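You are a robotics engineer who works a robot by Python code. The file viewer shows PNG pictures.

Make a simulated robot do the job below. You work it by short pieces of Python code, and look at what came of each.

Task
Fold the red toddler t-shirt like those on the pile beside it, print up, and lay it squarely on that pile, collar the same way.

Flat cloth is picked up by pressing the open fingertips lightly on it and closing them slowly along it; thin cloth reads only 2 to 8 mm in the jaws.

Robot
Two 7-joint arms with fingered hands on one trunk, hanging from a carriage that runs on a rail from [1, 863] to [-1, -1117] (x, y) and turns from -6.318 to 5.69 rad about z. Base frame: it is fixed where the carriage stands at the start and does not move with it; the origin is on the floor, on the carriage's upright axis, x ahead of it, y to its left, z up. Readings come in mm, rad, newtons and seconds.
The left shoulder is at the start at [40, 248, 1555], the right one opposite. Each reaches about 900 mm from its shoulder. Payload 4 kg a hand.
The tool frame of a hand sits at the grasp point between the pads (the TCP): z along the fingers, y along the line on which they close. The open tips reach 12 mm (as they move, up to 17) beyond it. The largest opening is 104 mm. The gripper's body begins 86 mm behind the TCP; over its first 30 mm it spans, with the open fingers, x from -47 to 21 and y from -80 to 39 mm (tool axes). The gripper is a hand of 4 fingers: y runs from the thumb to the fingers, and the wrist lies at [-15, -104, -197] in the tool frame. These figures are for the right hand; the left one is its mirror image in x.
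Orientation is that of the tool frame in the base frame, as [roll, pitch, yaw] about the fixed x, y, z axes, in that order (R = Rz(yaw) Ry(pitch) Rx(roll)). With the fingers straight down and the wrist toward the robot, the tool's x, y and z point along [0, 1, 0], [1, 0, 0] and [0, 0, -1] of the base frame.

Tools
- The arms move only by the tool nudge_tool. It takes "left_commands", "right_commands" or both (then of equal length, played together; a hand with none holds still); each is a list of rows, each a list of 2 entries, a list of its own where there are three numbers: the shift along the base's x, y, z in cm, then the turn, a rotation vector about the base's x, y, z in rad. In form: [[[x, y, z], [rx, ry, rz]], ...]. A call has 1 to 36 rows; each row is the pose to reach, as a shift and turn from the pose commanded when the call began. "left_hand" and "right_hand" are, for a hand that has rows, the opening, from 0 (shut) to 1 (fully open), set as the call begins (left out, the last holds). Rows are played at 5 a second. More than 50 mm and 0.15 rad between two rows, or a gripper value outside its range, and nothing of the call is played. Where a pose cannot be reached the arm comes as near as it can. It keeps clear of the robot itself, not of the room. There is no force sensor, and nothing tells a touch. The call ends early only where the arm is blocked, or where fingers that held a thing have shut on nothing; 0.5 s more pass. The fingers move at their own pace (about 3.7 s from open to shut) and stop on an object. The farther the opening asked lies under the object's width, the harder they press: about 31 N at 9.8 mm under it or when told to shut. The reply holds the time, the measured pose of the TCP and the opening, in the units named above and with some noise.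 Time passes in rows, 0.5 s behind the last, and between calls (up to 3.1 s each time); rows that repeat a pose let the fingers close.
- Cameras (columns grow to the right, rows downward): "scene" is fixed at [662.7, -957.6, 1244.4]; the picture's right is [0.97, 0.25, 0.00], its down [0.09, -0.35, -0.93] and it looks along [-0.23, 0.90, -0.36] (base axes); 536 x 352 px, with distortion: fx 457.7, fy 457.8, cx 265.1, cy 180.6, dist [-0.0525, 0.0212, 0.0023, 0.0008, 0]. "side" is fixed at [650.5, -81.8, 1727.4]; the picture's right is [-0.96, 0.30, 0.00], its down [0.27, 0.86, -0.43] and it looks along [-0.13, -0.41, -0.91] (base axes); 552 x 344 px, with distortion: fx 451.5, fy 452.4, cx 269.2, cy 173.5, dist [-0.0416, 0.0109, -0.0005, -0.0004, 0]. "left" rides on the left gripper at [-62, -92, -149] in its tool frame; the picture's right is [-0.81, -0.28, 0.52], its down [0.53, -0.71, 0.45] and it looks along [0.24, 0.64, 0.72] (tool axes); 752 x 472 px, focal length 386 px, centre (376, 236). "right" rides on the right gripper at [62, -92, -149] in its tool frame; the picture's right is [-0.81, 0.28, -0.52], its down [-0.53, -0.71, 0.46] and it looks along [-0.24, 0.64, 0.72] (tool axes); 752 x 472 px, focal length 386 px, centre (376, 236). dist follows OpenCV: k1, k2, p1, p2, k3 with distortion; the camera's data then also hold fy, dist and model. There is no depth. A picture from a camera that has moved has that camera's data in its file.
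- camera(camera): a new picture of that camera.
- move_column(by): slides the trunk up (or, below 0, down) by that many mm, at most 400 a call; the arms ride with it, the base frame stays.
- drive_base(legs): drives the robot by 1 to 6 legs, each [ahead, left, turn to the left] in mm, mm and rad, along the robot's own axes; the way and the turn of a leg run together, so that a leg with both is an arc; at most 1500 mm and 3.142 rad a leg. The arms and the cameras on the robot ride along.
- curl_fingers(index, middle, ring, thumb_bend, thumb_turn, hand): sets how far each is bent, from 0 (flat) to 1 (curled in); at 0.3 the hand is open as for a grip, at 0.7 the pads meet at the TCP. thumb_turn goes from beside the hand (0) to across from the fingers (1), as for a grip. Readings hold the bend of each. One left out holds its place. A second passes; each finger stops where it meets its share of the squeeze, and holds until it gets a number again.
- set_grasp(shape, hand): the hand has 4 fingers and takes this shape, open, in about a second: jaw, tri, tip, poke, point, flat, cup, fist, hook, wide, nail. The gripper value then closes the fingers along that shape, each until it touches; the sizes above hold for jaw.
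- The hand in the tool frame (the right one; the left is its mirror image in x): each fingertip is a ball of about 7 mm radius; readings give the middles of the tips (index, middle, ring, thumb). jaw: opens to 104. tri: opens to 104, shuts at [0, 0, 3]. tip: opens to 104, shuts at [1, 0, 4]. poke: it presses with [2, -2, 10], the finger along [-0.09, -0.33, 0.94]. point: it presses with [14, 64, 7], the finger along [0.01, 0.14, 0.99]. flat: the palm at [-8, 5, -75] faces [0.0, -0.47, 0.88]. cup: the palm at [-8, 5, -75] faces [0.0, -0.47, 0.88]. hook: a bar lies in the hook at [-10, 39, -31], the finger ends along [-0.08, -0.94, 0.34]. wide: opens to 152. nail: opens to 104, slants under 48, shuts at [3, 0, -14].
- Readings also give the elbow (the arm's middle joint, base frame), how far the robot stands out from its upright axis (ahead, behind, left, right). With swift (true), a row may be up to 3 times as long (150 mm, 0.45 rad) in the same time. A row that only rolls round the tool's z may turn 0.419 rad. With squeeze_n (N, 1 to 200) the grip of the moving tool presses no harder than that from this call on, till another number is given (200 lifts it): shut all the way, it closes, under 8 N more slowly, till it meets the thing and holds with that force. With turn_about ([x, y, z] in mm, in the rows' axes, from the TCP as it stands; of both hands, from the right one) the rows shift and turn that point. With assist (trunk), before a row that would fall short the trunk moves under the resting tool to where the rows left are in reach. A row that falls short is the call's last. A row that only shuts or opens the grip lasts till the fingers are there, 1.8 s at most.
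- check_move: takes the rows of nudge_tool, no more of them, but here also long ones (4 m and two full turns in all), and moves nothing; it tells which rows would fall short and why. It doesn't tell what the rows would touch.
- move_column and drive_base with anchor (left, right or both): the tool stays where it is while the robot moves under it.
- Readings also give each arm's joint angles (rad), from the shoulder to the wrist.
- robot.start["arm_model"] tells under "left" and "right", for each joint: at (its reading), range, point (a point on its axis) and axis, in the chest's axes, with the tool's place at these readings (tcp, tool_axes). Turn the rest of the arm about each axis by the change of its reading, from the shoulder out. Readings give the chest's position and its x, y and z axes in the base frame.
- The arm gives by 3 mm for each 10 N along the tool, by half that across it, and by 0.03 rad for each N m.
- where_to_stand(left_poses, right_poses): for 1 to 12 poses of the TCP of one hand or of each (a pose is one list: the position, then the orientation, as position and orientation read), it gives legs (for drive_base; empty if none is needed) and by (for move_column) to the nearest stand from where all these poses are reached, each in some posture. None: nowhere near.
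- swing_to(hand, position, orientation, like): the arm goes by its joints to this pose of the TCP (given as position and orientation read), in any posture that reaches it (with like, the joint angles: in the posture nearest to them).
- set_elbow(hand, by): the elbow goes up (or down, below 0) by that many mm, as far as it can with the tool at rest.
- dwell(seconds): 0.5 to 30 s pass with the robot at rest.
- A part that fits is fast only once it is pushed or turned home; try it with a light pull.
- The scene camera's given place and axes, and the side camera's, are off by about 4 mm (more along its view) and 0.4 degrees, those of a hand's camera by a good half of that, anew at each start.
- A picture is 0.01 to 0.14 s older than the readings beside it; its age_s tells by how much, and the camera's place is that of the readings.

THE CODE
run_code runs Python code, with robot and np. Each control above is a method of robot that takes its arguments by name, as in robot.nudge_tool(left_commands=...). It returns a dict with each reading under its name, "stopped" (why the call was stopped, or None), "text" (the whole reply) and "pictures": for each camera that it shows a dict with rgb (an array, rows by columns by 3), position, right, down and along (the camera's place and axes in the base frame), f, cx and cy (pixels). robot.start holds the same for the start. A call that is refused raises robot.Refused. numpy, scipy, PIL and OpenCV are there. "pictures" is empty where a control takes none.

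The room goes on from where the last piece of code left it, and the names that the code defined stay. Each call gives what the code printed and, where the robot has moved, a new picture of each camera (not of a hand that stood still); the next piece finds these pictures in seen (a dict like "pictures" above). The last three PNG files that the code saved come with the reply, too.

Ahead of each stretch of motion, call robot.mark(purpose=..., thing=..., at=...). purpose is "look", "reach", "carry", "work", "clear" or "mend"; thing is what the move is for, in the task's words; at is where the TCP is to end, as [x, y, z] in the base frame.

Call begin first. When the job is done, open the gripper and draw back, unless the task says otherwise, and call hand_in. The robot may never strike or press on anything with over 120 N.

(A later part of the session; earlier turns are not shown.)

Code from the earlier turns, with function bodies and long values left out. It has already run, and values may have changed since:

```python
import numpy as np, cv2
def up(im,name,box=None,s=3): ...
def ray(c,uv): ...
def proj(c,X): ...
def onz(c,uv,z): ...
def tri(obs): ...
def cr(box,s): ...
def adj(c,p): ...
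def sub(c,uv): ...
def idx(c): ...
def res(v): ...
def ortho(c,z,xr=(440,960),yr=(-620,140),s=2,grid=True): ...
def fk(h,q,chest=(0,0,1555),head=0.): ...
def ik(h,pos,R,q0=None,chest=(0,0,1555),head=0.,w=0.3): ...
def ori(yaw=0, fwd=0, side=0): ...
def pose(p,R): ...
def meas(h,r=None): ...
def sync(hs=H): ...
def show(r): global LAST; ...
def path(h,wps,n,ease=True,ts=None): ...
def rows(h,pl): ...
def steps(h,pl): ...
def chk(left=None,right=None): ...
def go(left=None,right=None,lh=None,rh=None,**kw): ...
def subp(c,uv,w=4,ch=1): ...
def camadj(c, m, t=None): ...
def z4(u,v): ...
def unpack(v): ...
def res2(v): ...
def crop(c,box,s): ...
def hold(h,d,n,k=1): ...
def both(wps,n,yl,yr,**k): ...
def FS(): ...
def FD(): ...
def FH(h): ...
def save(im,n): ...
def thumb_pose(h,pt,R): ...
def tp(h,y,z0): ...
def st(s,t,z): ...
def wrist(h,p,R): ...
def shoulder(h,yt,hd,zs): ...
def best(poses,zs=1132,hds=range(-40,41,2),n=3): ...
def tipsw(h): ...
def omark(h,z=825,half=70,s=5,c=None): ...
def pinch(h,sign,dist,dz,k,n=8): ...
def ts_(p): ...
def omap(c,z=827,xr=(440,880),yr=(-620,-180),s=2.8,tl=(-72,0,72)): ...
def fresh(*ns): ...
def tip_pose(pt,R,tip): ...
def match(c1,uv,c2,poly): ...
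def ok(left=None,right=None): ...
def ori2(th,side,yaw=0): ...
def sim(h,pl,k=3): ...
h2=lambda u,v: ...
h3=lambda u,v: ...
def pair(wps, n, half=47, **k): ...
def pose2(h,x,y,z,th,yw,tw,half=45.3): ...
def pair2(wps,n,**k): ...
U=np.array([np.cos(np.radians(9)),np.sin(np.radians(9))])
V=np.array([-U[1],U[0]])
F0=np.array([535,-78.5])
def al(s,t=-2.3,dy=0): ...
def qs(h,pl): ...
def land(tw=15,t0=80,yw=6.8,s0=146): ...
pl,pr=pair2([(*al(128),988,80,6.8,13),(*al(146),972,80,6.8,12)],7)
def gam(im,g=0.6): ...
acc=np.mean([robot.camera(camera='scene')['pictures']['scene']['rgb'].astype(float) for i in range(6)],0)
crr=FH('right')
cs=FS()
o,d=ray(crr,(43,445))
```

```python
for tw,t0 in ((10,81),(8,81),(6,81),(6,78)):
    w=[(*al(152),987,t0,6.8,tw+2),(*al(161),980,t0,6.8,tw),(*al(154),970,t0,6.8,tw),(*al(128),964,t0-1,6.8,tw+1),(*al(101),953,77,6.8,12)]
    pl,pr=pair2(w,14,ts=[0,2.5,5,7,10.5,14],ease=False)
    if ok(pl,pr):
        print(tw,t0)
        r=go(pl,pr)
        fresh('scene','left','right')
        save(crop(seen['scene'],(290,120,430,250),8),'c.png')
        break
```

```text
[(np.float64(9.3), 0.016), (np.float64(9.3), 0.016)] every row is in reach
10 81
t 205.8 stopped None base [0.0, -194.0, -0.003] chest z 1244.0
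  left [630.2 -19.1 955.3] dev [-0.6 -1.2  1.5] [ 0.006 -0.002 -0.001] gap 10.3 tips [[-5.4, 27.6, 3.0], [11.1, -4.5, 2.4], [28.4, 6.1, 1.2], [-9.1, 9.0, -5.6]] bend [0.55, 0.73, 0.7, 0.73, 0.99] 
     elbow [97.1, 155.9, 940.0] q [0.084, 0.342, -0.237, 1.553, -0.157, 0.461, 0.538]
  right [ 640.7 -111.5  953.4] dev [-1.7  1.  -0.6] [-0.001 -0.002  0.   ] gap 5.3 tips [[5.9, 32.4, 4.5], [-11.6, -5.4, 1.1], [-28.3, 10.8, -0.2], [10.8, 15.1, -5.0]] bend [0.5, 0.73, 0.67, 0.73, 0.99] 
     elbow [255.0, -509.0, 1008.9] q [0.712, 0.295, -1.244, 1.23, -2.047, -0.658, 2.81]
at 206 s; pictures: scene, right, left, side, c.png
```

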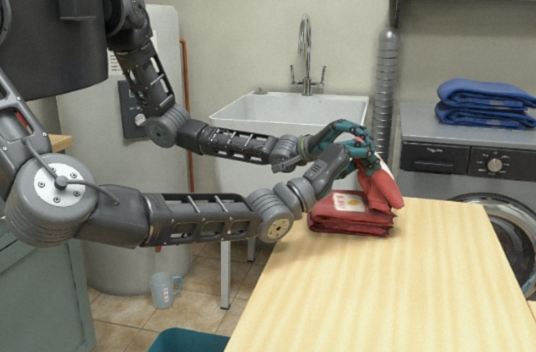

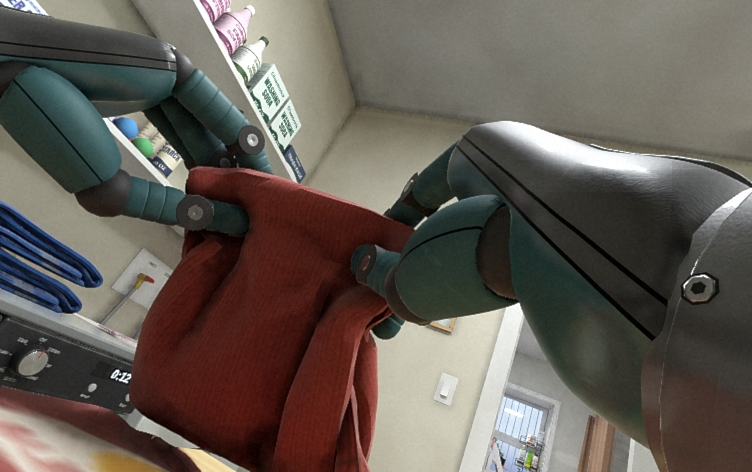

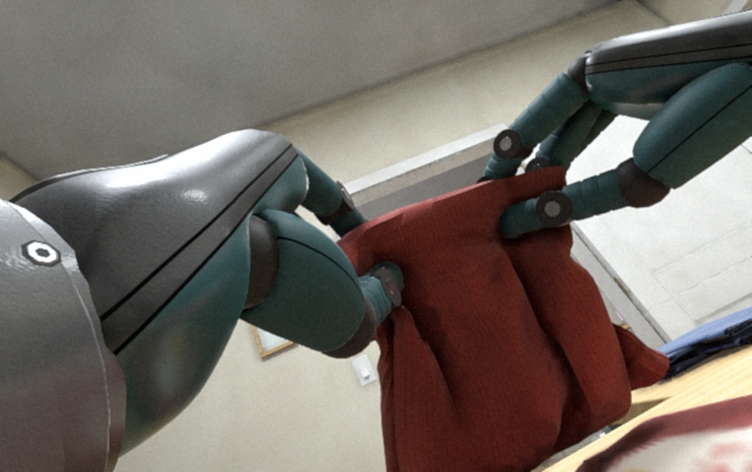

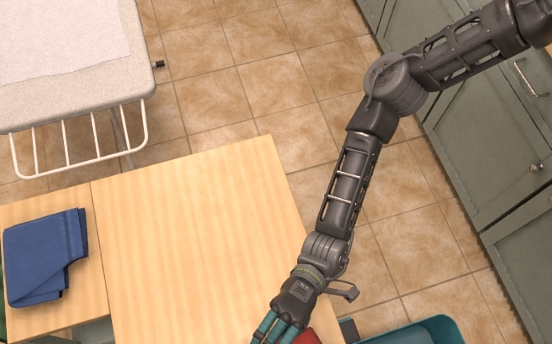

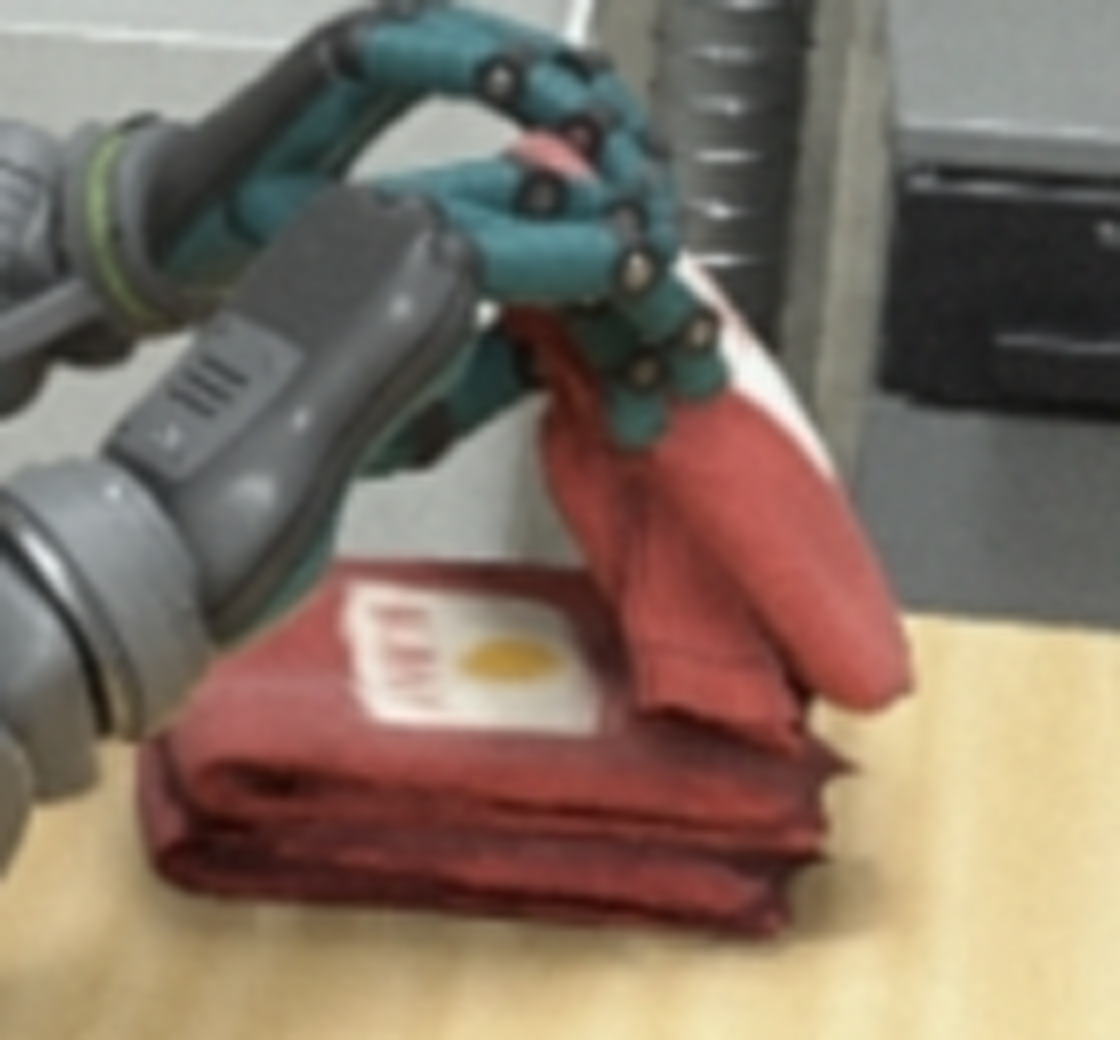

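```python
cl,crr,cs=FH('left'),FH('right'),FS();c8=cr((290,120,430,250),8)
def pc(X): X=np.array(X);return np.r_[(X[:2]-F0)@U,(X[:2]-F0)@V,X[2]].round()
X,e=tri([(cl,(667,368)),(cs,c8(640,712))]);print('corner tip',pc(X),e)
save(gam(crop(seen['left'],(500,300,752,472),6)),'a.png');save(gam(crop(seen['right'],(0,300,400,472),4)),'b.png')
for n,c,uv in [('R edge low',cl,(628,412)),('L edge low',crr,(133,405))]:
    o,d=ray(c,uv);print(n,[pc(o+d*(z-o[2])/d[2]) for z in (860,865,870,875)])
```

```text
corner tip [107. -73. 879.] [1.6, 1.6]
R edge low [array([164., -84., 860.]), array([138., -64., 865.]), array([112., -45., 870.]), array([ 86., -25., 875.])]
L edge low [array([166.,  66., 860.]), array([135.,  48., 865.]), array([105.,  29., 870.]), array([ 75.,  10., 875.])]
at 206 s; pictures: a.png, b.png
```

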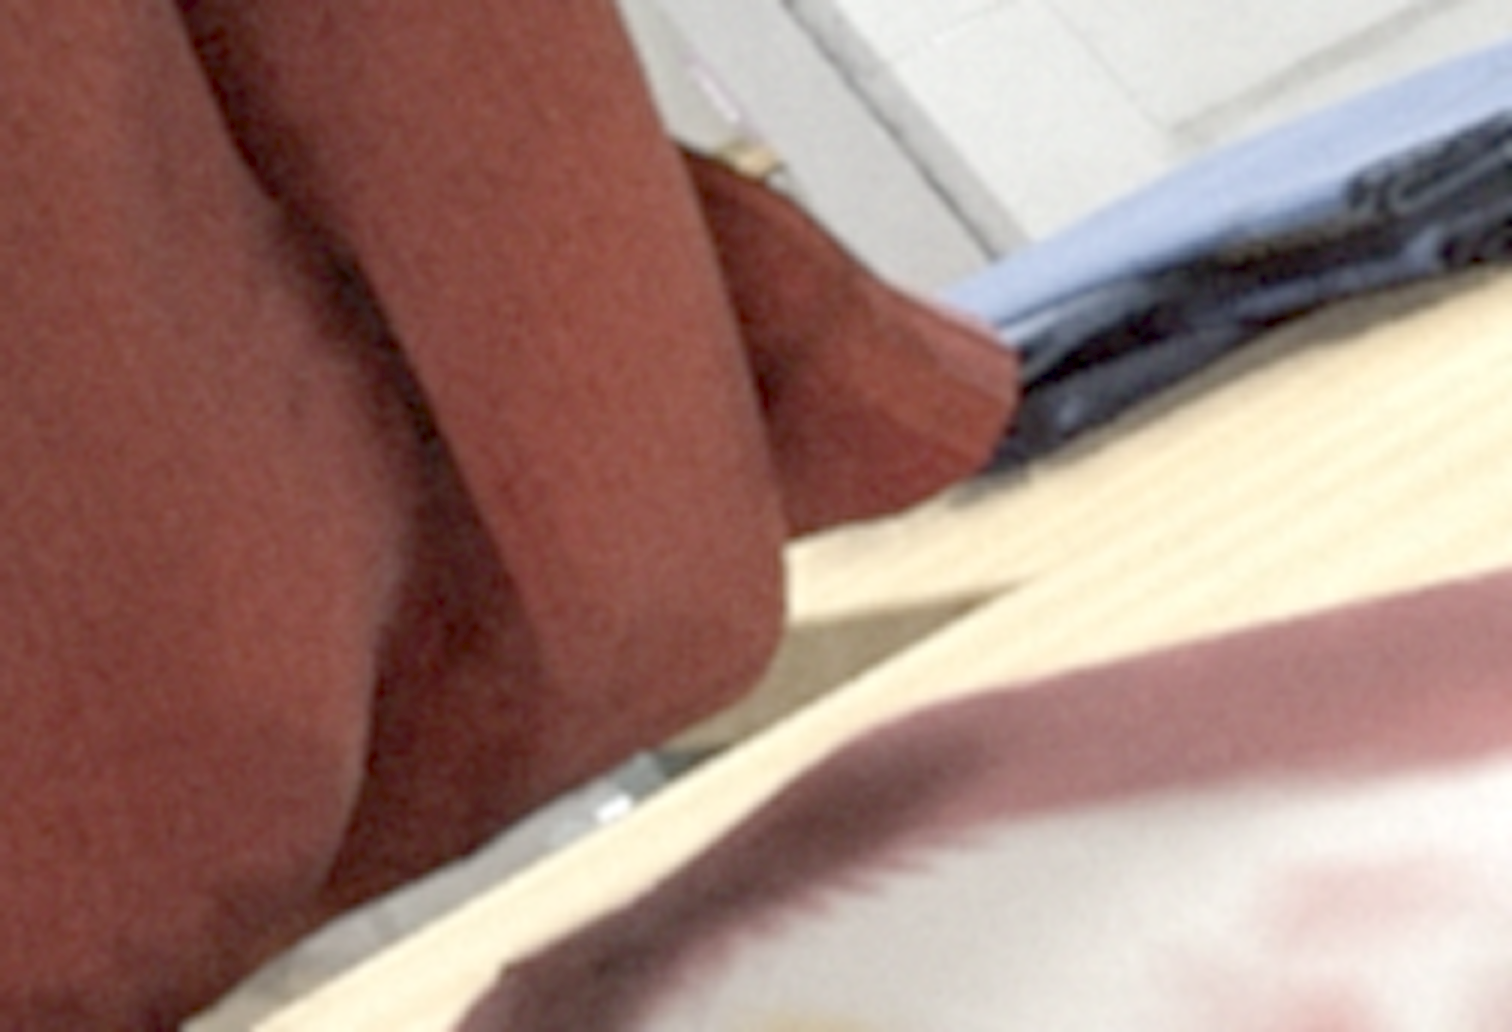

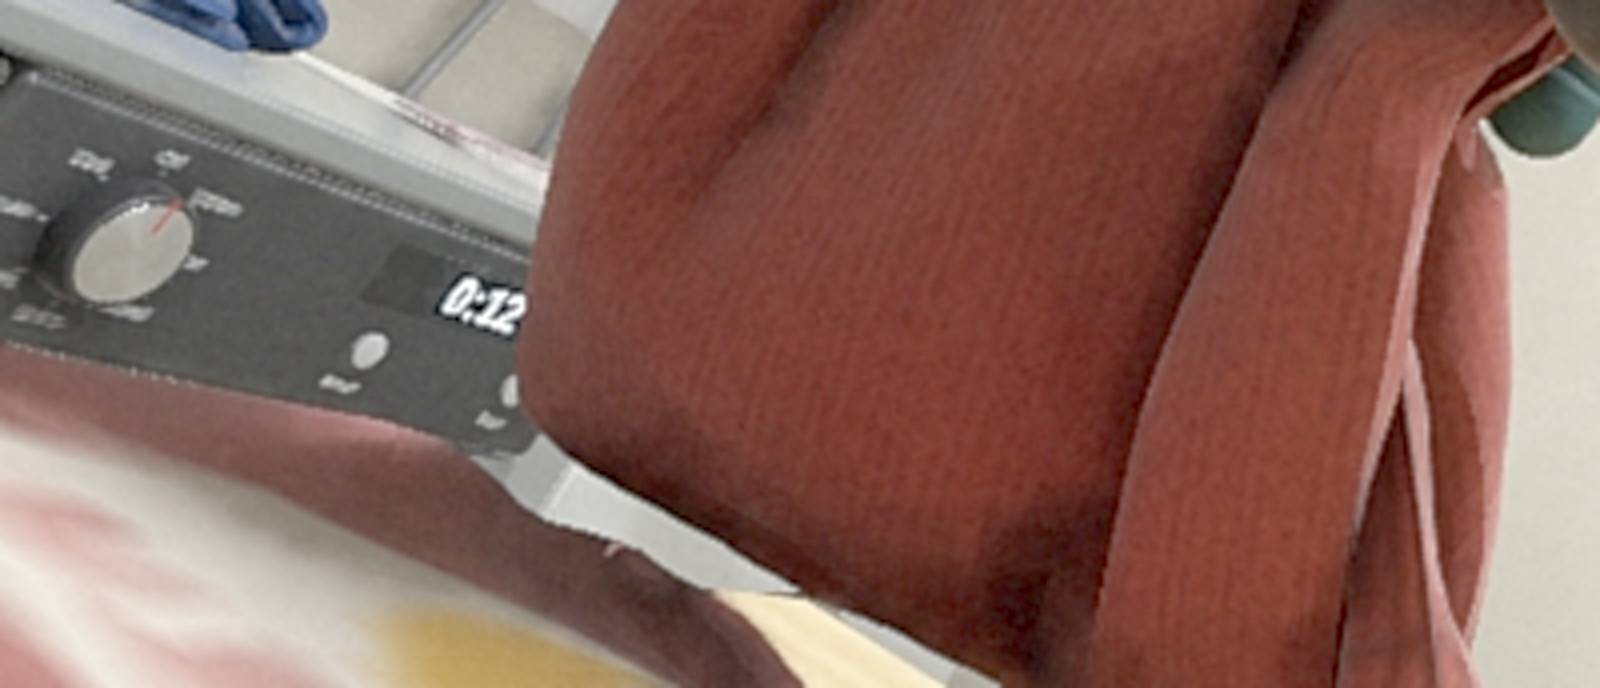

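```python
w=[(*al(78,-1.5),936,73,6.8,13),(*al(60,-1),914,68,6.8,14),(*al(47,-1),886,63,6.8,15)]
pl,pr=pair2(w,11)
if ok(pl,pr):
    r=go(pl,pr)
    fresh('scene','left','right')
    save(crop(seen['scene'],(280,140,420,250),9),'c.png')
    print([pc(t) for t in tipsw('left')],[pc(t) for t in tipsw('right')])
```

```text
[(np.float64(10.3), 0.032), (np.float64(10.3), 0.032)] every row is in reach
t 208.5 stopped None base [0.0, -194.0, -0.003] chest z 1244.2
  left [578.  -24.9 889.5] dev [ 0.4 -1.   2.6] [ 0.005  0.001 -0.002] gap 9.9 tips [[-4.4, 26.2, 2.6], [11.1, -4.5, 2.4], [28.7, 4.3, 1.4], [-10.1, 7.3, -6.0]] bend [0.56, 0.73, 0.7, 0.73, 0.99] 
     elbow [52.0, 188.2, 946.9] q [-0.066, 0.452, -0.295, 1.689, -0.133, 0.269, 0.614]
  right [ 588.9 -119.6  888.1] dev [-0.8  1.5  0.9] [-0.002 -0.003  0.004] gap 5.3 tips [[5.9, 32.4, 4.5], [-11.6, -5.4, 1.1], [-28.3, 10.8, -0.2], [10.8, 15.1, -5.0]] bend [0.5, 0.73, 0.67, 0.73, 0.99] 
     elbow [211.0, -536.9, 984.1] q [0.545, 0.379, -1.162, 1.417, -1.906, -0.424, 2.642]
[array([ 61.,  35., 912.]), array([ 57.,  55., 884.]), array([ 70.,  68., 891.]), array([ 44.,  40., 899.])] [array([ 61., -35., 915.]), array([ 51., -59., 882.]), array([ 66., -71., 896.]), array([ 44., -39., 904.])]
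at 209 s; pictures: scene, right, left, side, c.png
```

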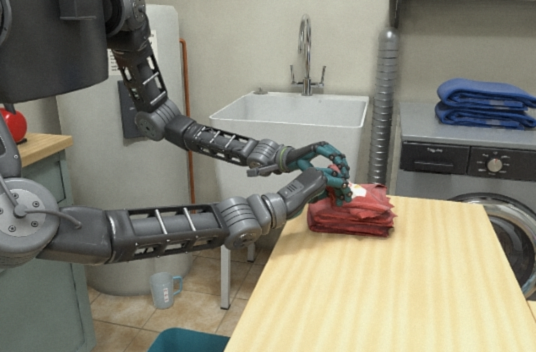

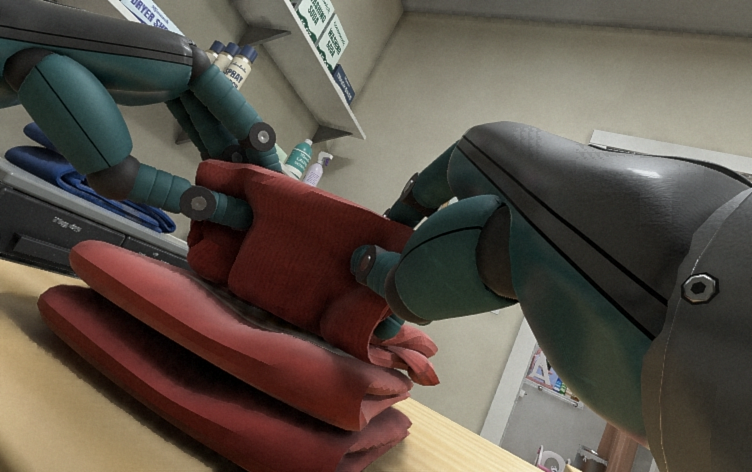

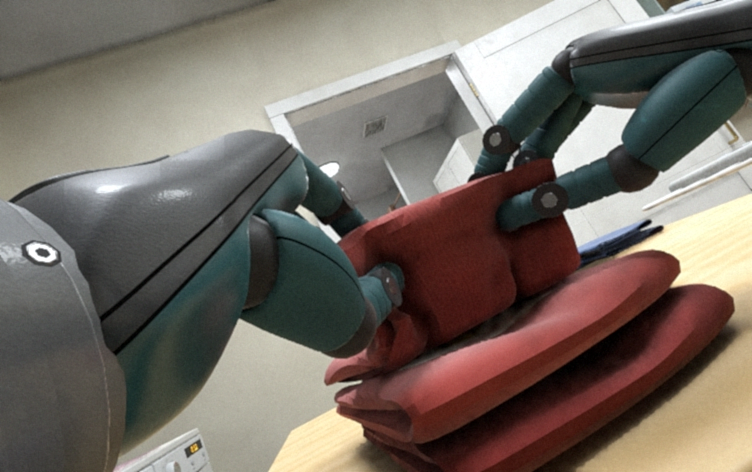

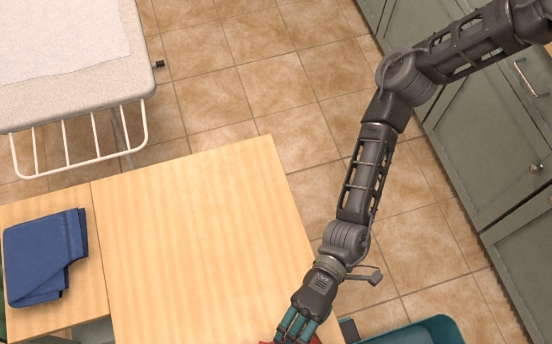

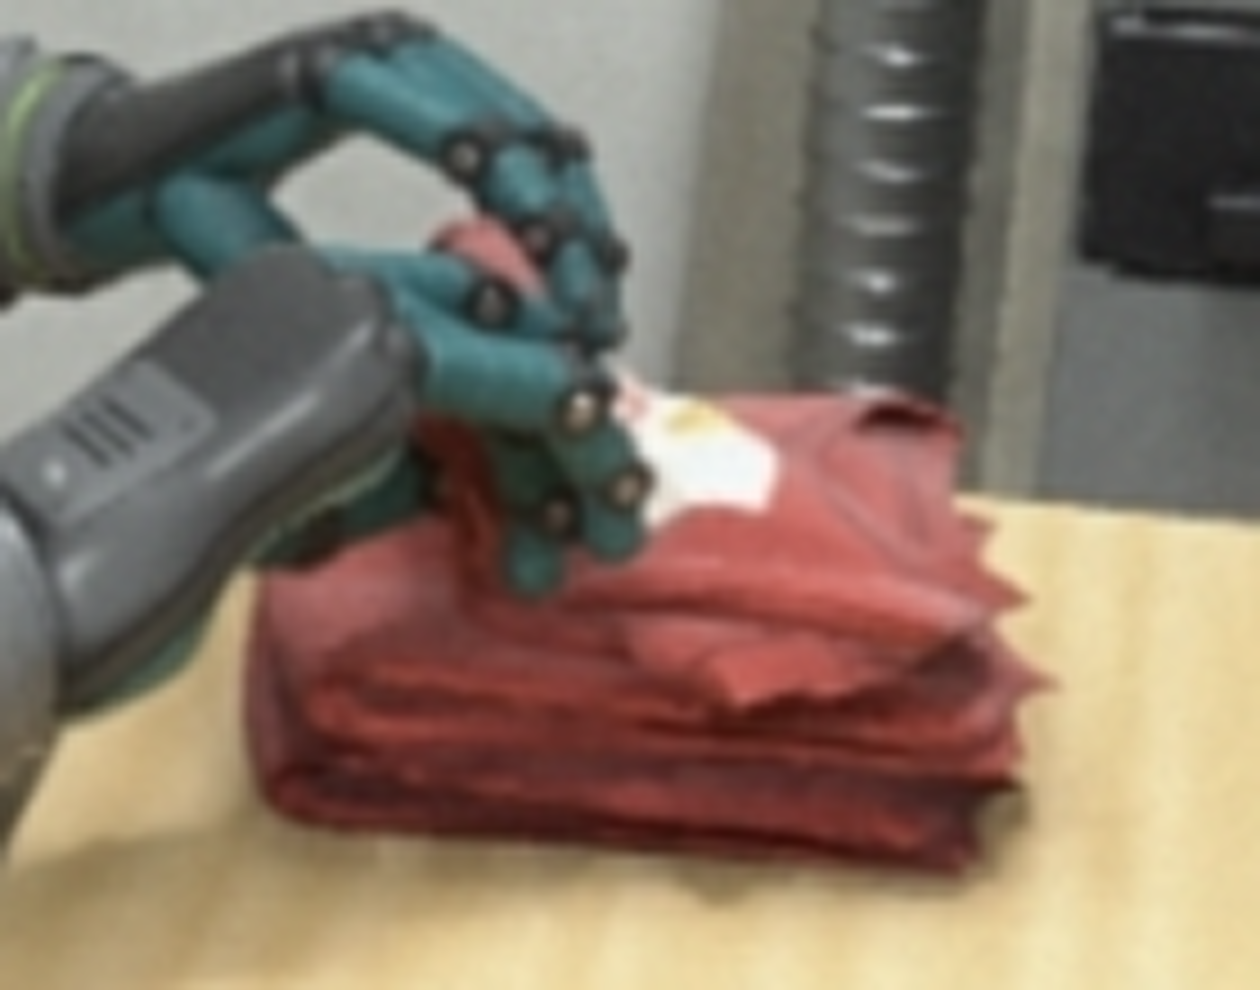

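```python
cl,crr,cs=FH('left'),FH('right'),FS();c9=cr((280,140,420,250),9)
def ont(c,uv,t):
    o,d=ray(c,uv);k=(t-(o[:2]-F0)@V)/(d[:2]@V);return pc(o+k*d)
print('my Rtip',[ont(cs,c9(1030,600),t) for t in (-25,-35,-45)])
print('my Ltip',[ont(cs,c9(955,415),t) for t in (40,50,60)])
print('pile Rtip',[ont(cs,c9(1057,685),t) for t in (-30,-37,-45)])
print('my Rsh',[ont(cs,c9(935,650),t) for t in (-65,-75,-85)])
print('pile Rsh',[ont(cs,c9(1003,738),t) for t in (-73,)])
print('print TR',[ont(cs,c9(770,510),t) for t in (-35,-42)])
print('corner',[ont(cs,c9(740,708),t) for t in (-75,-85,-95)])
X,e=tri([(crr,(432,386)),(cs,c9(740,708))]);print(pc(X),e)
save(gam(crop(seen['left'],(300,140,752,472),3.5),.8),'a.png');save(gam(crop(seen['right'],(20,140,472,472),3.5),.8),'b.png')
```

```text
my Rtip [array([163., -25., 866.]), array([161., -35., 871.]), array([159., -45., 875.])]
my Ltip [array([154.,  40., 885.]), array([156.,  50., 881.]), array([158.,  60., 877.])]
pile Rtip [array([170., -30., 848.]), array([169., -37., 851.]), array([167., -45., 855.])]
my Rsh [array([136., -65., 871.]), array([134., -75., 876.]), array([132., -85., 880.])]
pile Rsh [array([151., -73., 855.])]
print TR [array([103., -35., 890.]), array([102., -42., 893.])]
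corner [array([ 94., -75., 860.]), array([ 93., -85., 865.]), array([ 92., -95., 870.])]
[ 92. -88. 865.] [1.7, 1.7]
at 209 s; pictures: a.png, b.png
```

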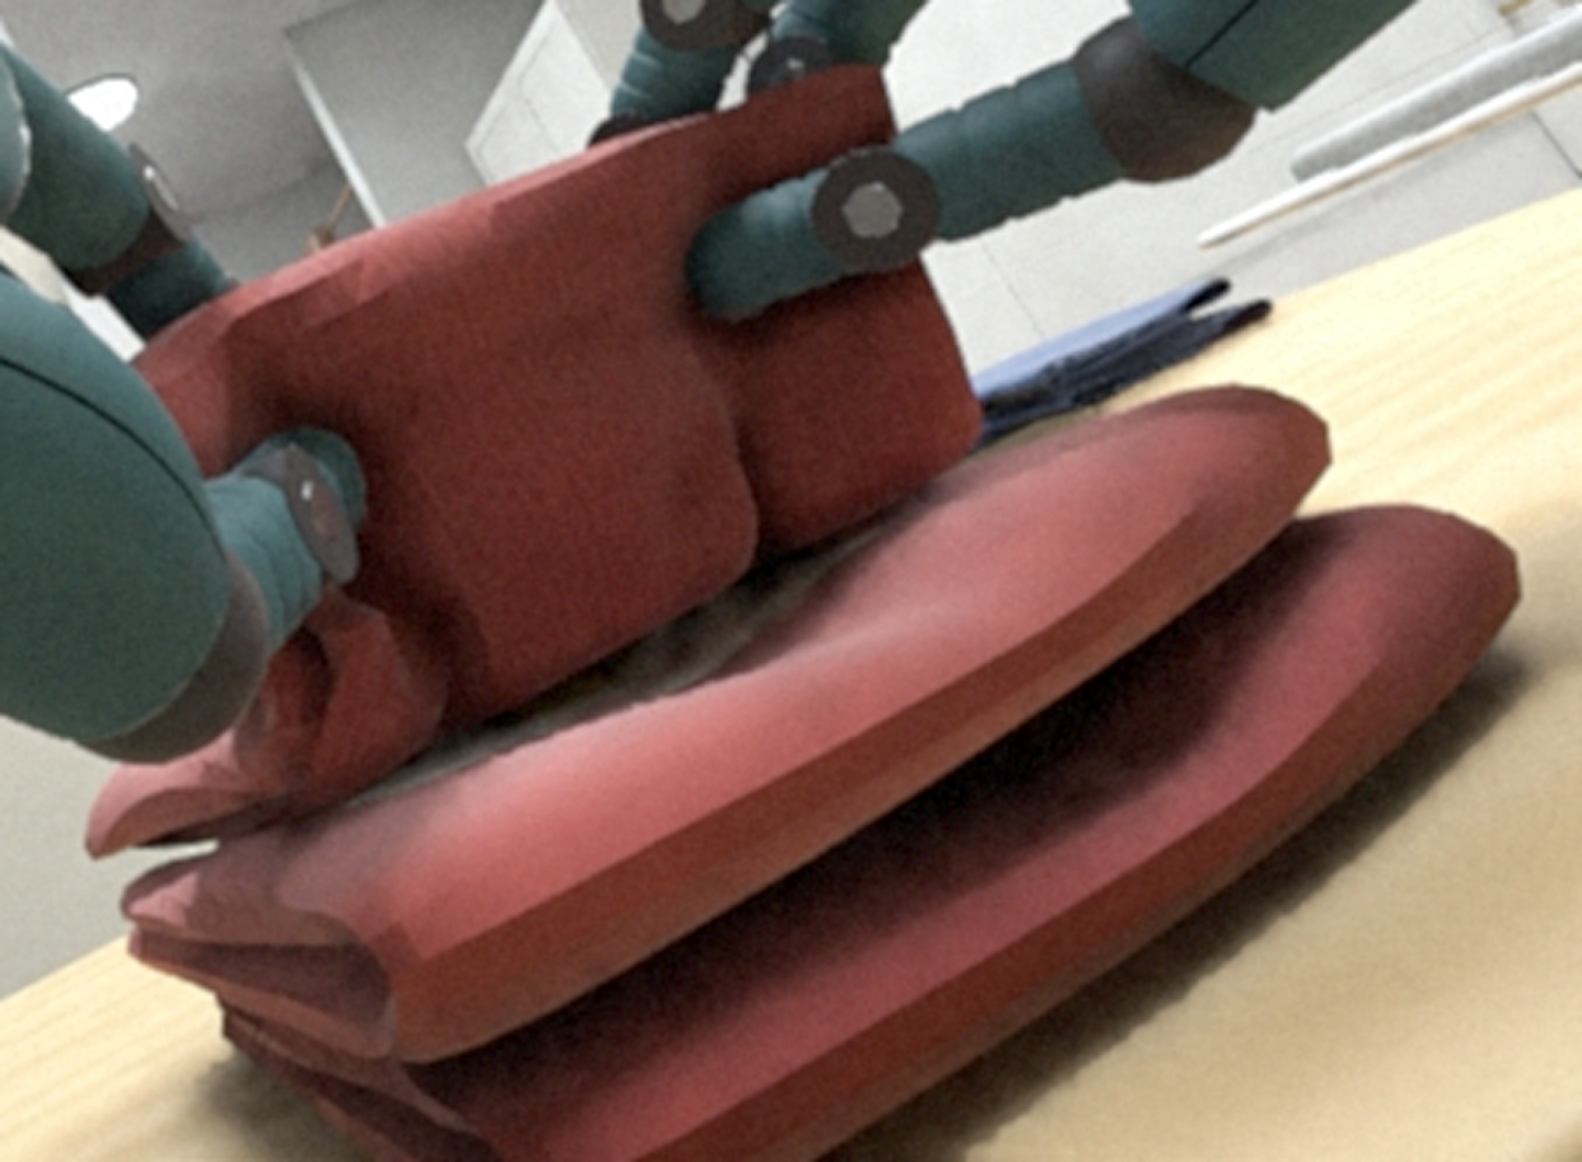

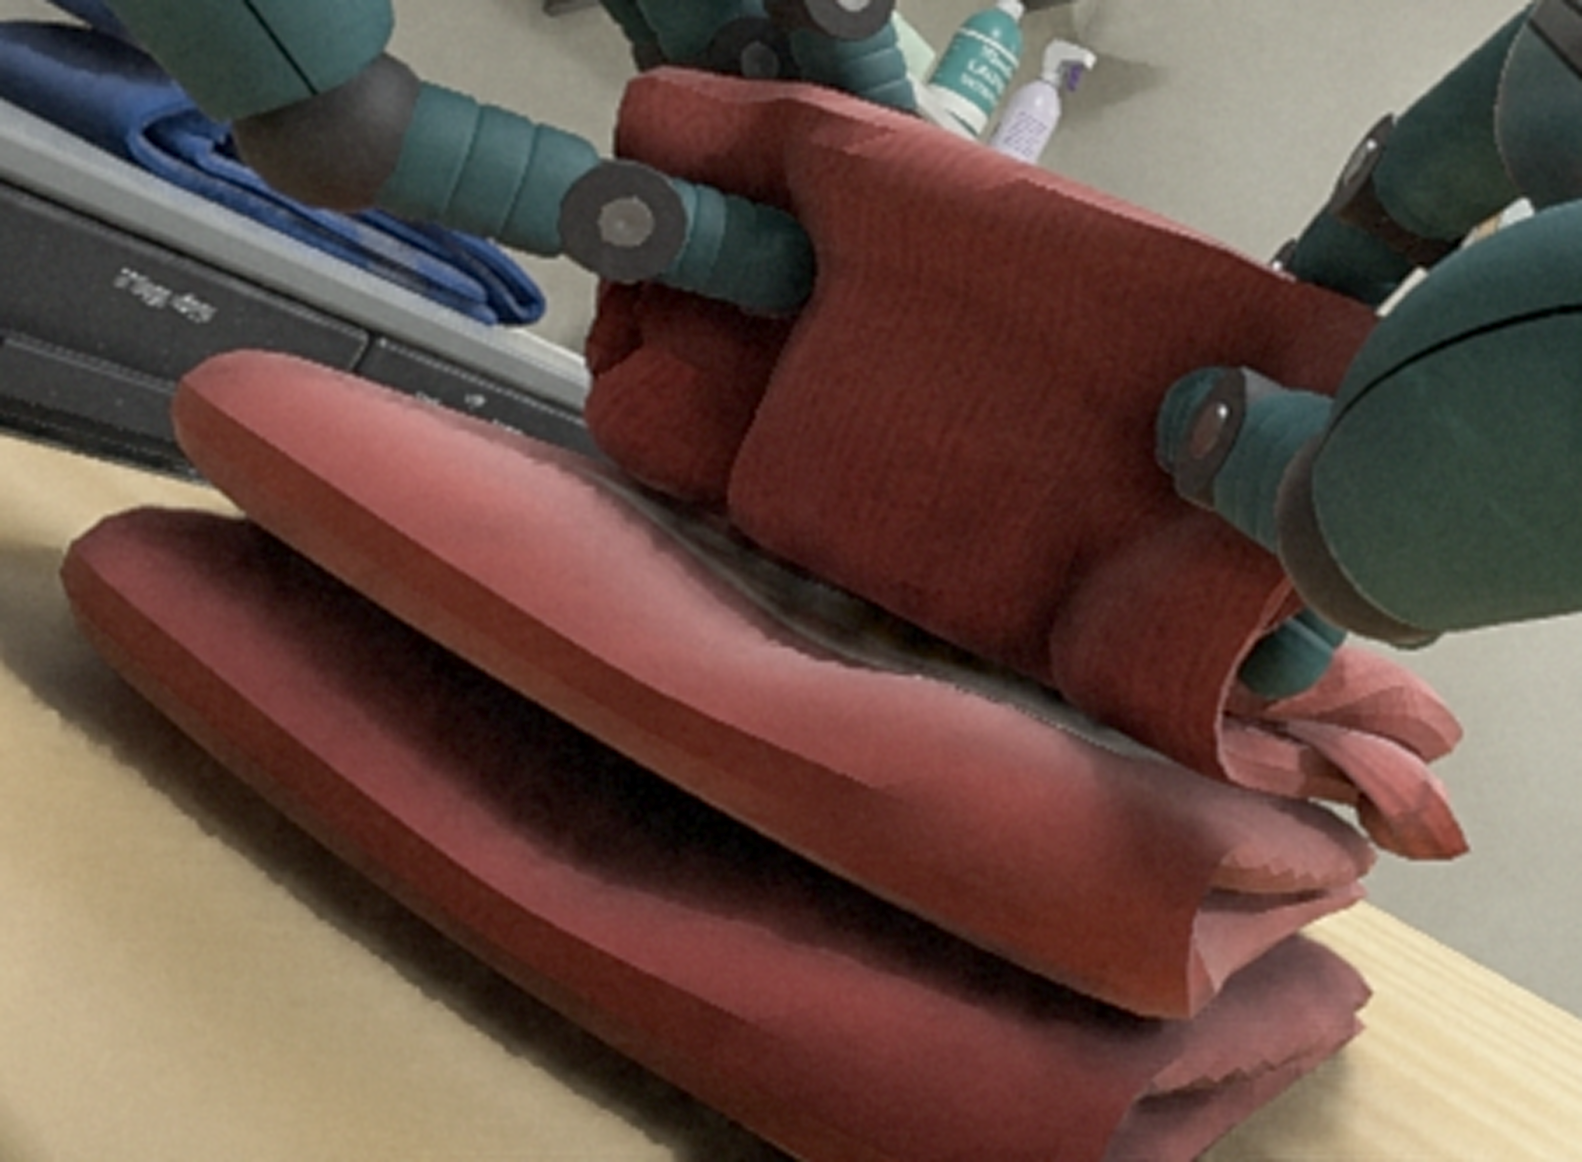

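```python
a=cr((300,140,752,472),3.5);b=cr((20,140,472,472),3.5)
for n,u,v in [('top L upper',(392,965),(178,385)),('top L lower',(400,1052),(178,445)),('top R upper',(1328,432),(1200,915)),('top R lower',(1330,462),(1190,1015)),('my fold R',(880,68),None)]:
    if v: X,e=tri([(cl,a(*u)),(crr,b(*v))]);print(n,pc(X),e)
def ons(c,uv,s):
    o,d=ray(c,uv);k=(s-(o[:2]-F0)@U)/(d[:2]@U);return pc(o+k*d)
for s in (35,42): print('my R edge',ons(cl,a(880,68),s),ons(cl,a(982,420),s),ons(crr,b(1222,770),s),'my L edge',ons(crr,b(630,80),s),ons(crr,b(588,410),s),ons(cl,a(235,740),s))
X,e=tri([(cl,a(982,425)),(crr,b(1222,740))]);print('my bend R',pc(X),e)
X,e=tri([(cl,a(235,760)),(crr,b(588,420))]);print('my bend L',pc(X),e)
print('my Lsh',[ons(cl,a(88,850),s) for s in (120,135,150)],'pile Lsh',[ons(cl,a(122,905),s) for s in (135,150)])
print('my Rsh',[ons(crr,b(1462,730),s) for s in (120,135,150)],'pile Rsh',[ons(crr,b(1375,855),s) for s in (135,150)])
print('pile R fold',ont(cs,c9(305,715),-68),'lower',ont(cs,c9(262,790),-68))
```

```text
top L upper [  0.  68. 853.] [1.7, 1.7]
top L lower [  6.  69. 845.] [1.3, 1.3]
top R upper [  1. -71. 853.] [2.2, 2.2]
top R lower [  5. -73. 846.] [0.1, 0.1]
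my R edge [ 35. -77. 924.] [ 35. -57. 868.] [ 35. -61. 865.] my L edge [ 35.  68. 915.] [ 35.  43. 868.] [ 35.  65. 877.]
my R edge [ 42. -85. 926.] [ 42. -64. 868.] [ 42. -60. 864.] my L edge [ 42.  75. 917.] [ 42.  49. 868.] [ 42.  63. 876.]
my bend R [ 38. -59. 868.] [0.1, 0.1]
my bend L [ 58.  61. 869.] [3.9, 3.9]
my Lsh [array([120.,  77., 868.]), array([135.,  76., 867.]), array([150.,  74., 866.])] pile Lsh [array([135.,  74., 855.]), array([150.,  73., 854.])]
my Rsh [array([120., -83., 883.]), array([135., -83., 883.]), array([150., -82., 884.])] pile Rsh [array([135., -77., 856.]), array([150., -76., 855.])]
pile R fold [  1. -68. 851.] lower [ -7. -68. 832.]
at 209 s; pictures: none, as the robot has not moved
```

```python
pl,pr=pair2([(*al(58,0.5),885,63,6.8,15)],4)
if ok(pl,pr):
    r=go(pl,pr)
    fresh('scene','left','right')
    save(crop(seen['scene'],(280,140,420,250),9),'c.png')
    save(gam(crop(seen['right'],(20,140,472,472),3.5),.8),'b.png')
```

```text
[(np.float64(3.4), 0.0), (np.float64(3.4), 0.0)] every row is in reach
t 209.7 stopped None base [0.0, -194.0, -0.003] chest z 1244.1
  left [588.3 -21.2 887.6] dev [ 0.  -0.5  1.7] [ 0.006  0.    -0.002] gap 9.9 tips [[-4.4, 26.2, 2.6], [11.1, -4.5, 2.4], [28.7, 4.3, 1.4], [-10.1, 7.3, -6.0]] bend [0.56, 0.73, 0.7, 0.73, 0.99] 
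     elbow [62.1, 189.0, 948.0] q [-0.031, 0.456, -0.305, 1.651, -0.129, 0.279, 0.623]
  right [ 598.6 -116.2  886.7] dev [-1.7  1.7  0.5] [-0.002 -0.003  0.006] gap 5.3 tips [[5.9, 32.4, 4.5], [-11.6, -5.4, 1.1], [-28.3, 10.8, -0.2], [10.8, 15.1, -5.0]] bend [0.5, 0.73, 0.67, 0.73, 0.99] 
     elbow [220.1, -530.0, 988.2] q [0.576, 0.36, -1.18, 1.372, -1.918, -0.433, 2.677]
at 210 s; pictures: scene, right, left, side, c.png, b.png
```

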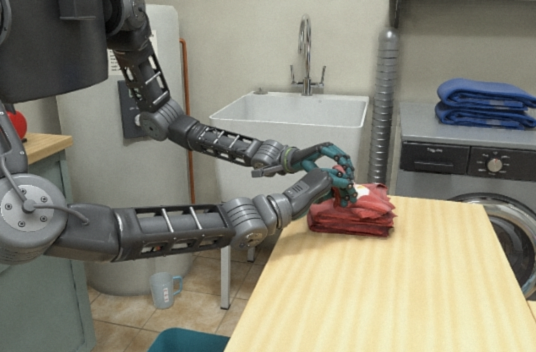

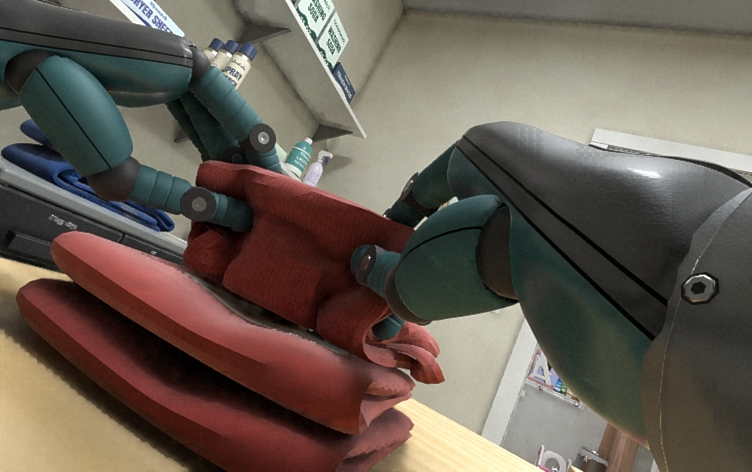

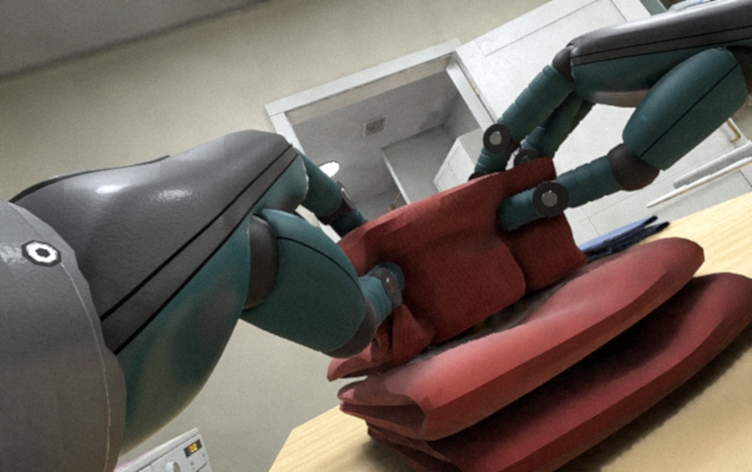

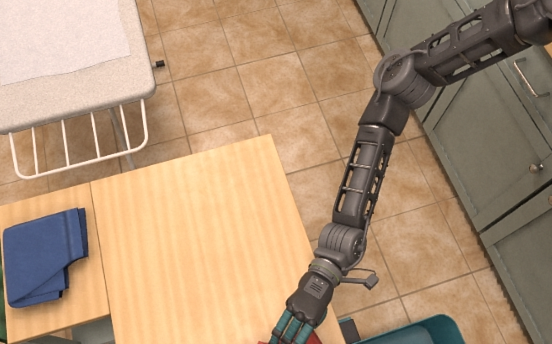

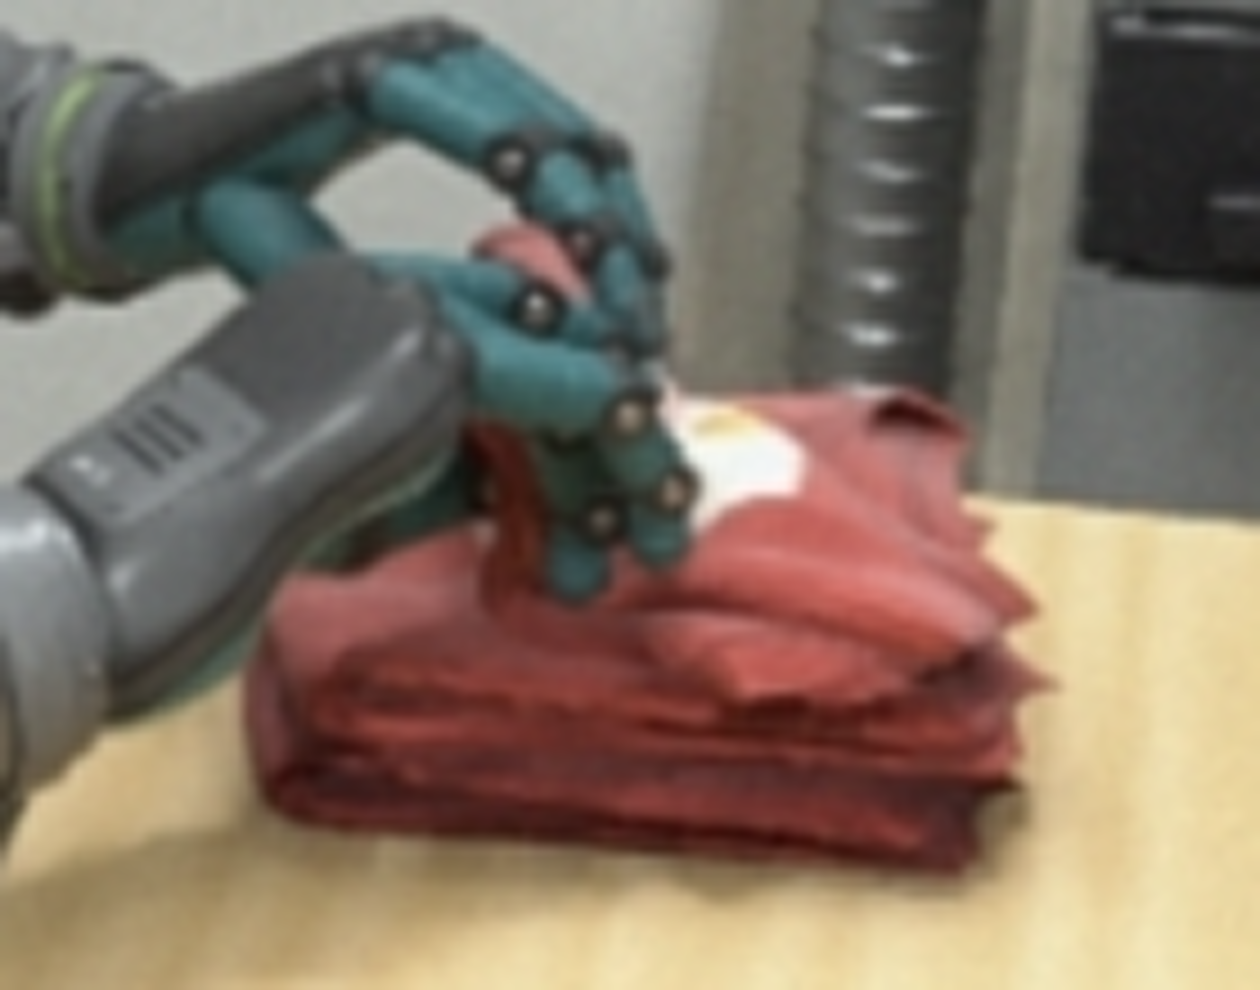

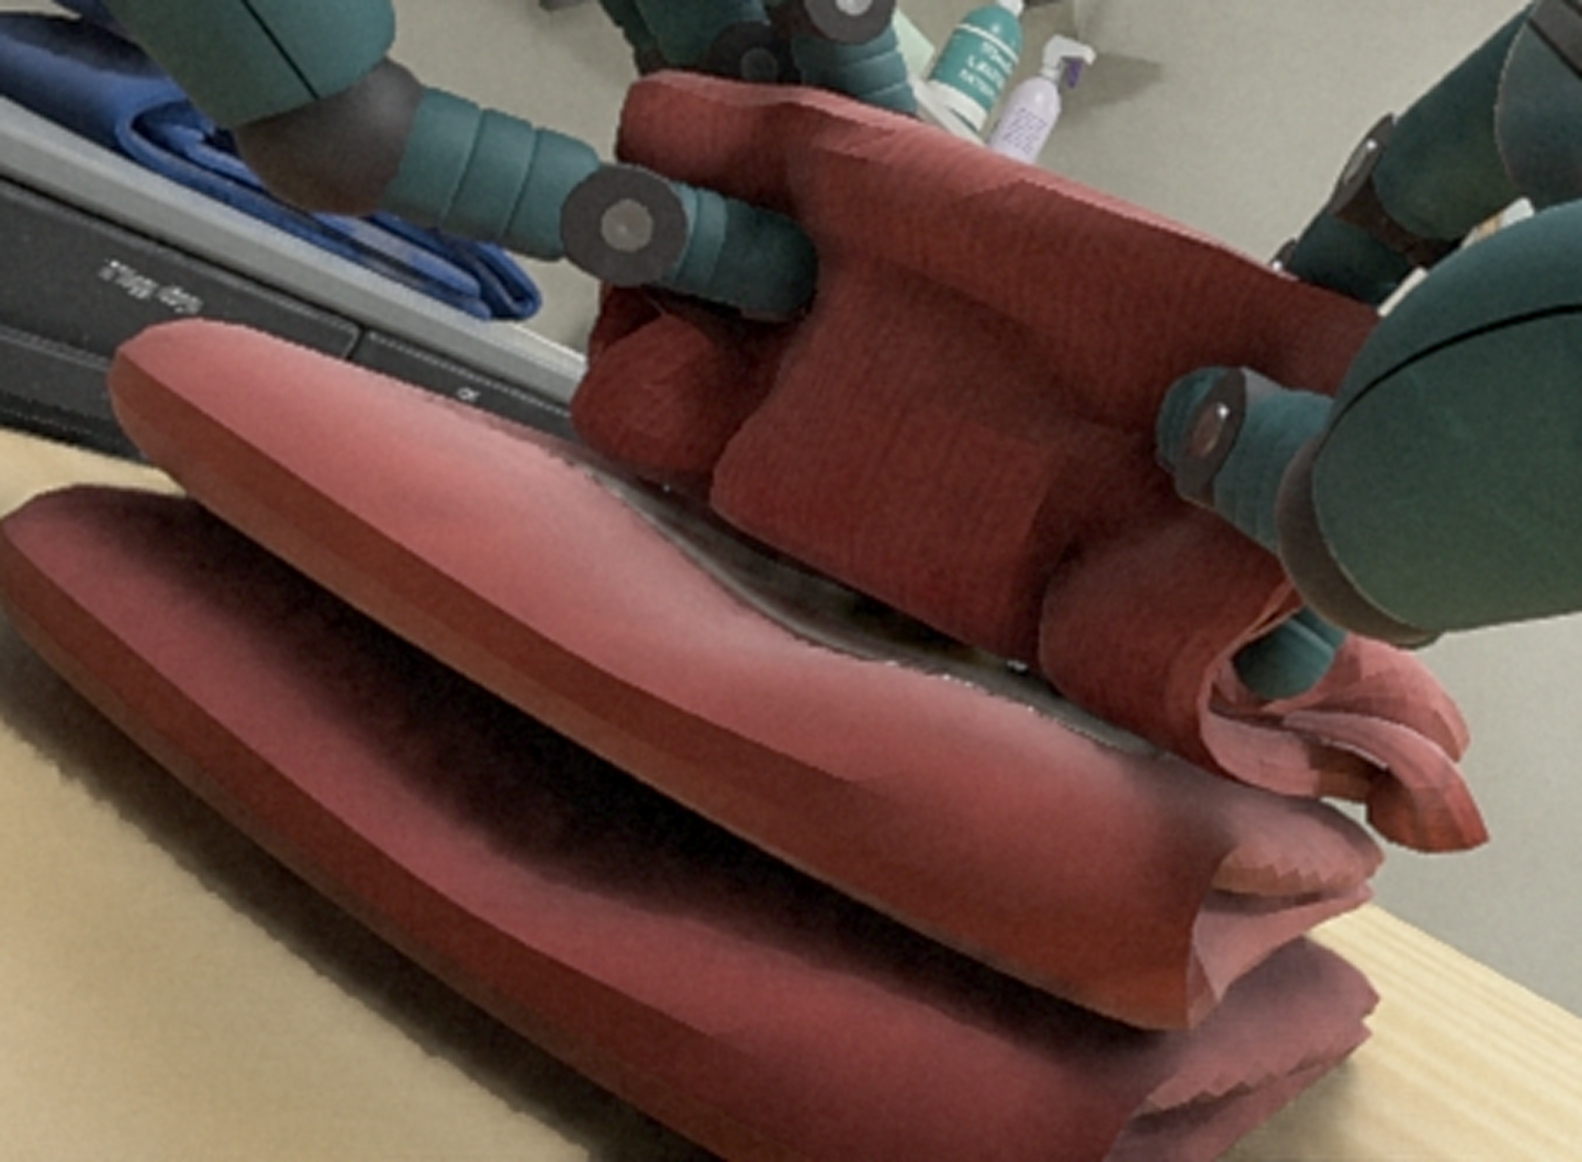

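```python
robot.mark(purpose='clear',thing='fold end of the red t-shirt on the pile',at=[480,-88,915])
w=[(*al(42,0),888,63,6.8,14),(*al(15,0),895,62,6.8,11),(*al(-20,0),900,60,6.8,7),(*al(-55,0),915,55,6.8,3)]
pl,pr=pair2(w,14,ts=[0,3.5,7,10.5,14])
if ok(pl,pr):
    r=go(pl,pr,0.35,0.35)
    fresh('scene','left','right')
    save(crop(seen['scene'],(280,140,420,250),9),'c.png')
    save(gam(crop(seen['left'],(300,140,752,472),3.5),.8),'a.png');save(gam(crop(seen['right'],(20,140,472,472),3.5),.8),'b.png')
```

```text
[(np.float64(13.0), 0.034), (np.float64(13.1), 0.034)] every row is in reach
t 213.2 stopped None base [0.0, -194.0, -0.003] chest z 1244.0
  left [475.6 -41.3 916.9] dev [0.1 0.1 1.8] [-0.    -0.     0.002] gap 37.6 tips [[-6.1, 25.2, 4.5], [11.6, 26.4, 4.0], [27.7, 26.0, 0.7], [0.2, -26.8, 2.5]] bend [0.56, 0.56, 0.56, 0.55, 1.0] 
     elbow [-77.0, 116.0, 947.2] q [-0.475, 0.204, -0.157, 2.126, -0.161, 0.014, 0.471]
  right [ 485.6 -132.3  915.4] dev [-0.9  0.7  0.2] [ 0.001 -0.001  0.005] gap 18.6 tips [[6.5, 12.5, 4.3], [-11.0, 20.0, 3.4], [-28.3, 10.8, -0.2], [-0.7, -16.7, 2.2]] bend [0.66, 0.6, 0.67, 0.63, 1.0] 
     elbow [81.1, -533.1, 934.1] q [0.073, 0.358, -0.887, 1.888, -1.269, -0.435, 1.724]
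at 213 s; pictures: scene, right, left, side, c.png, a.png, b.png
```

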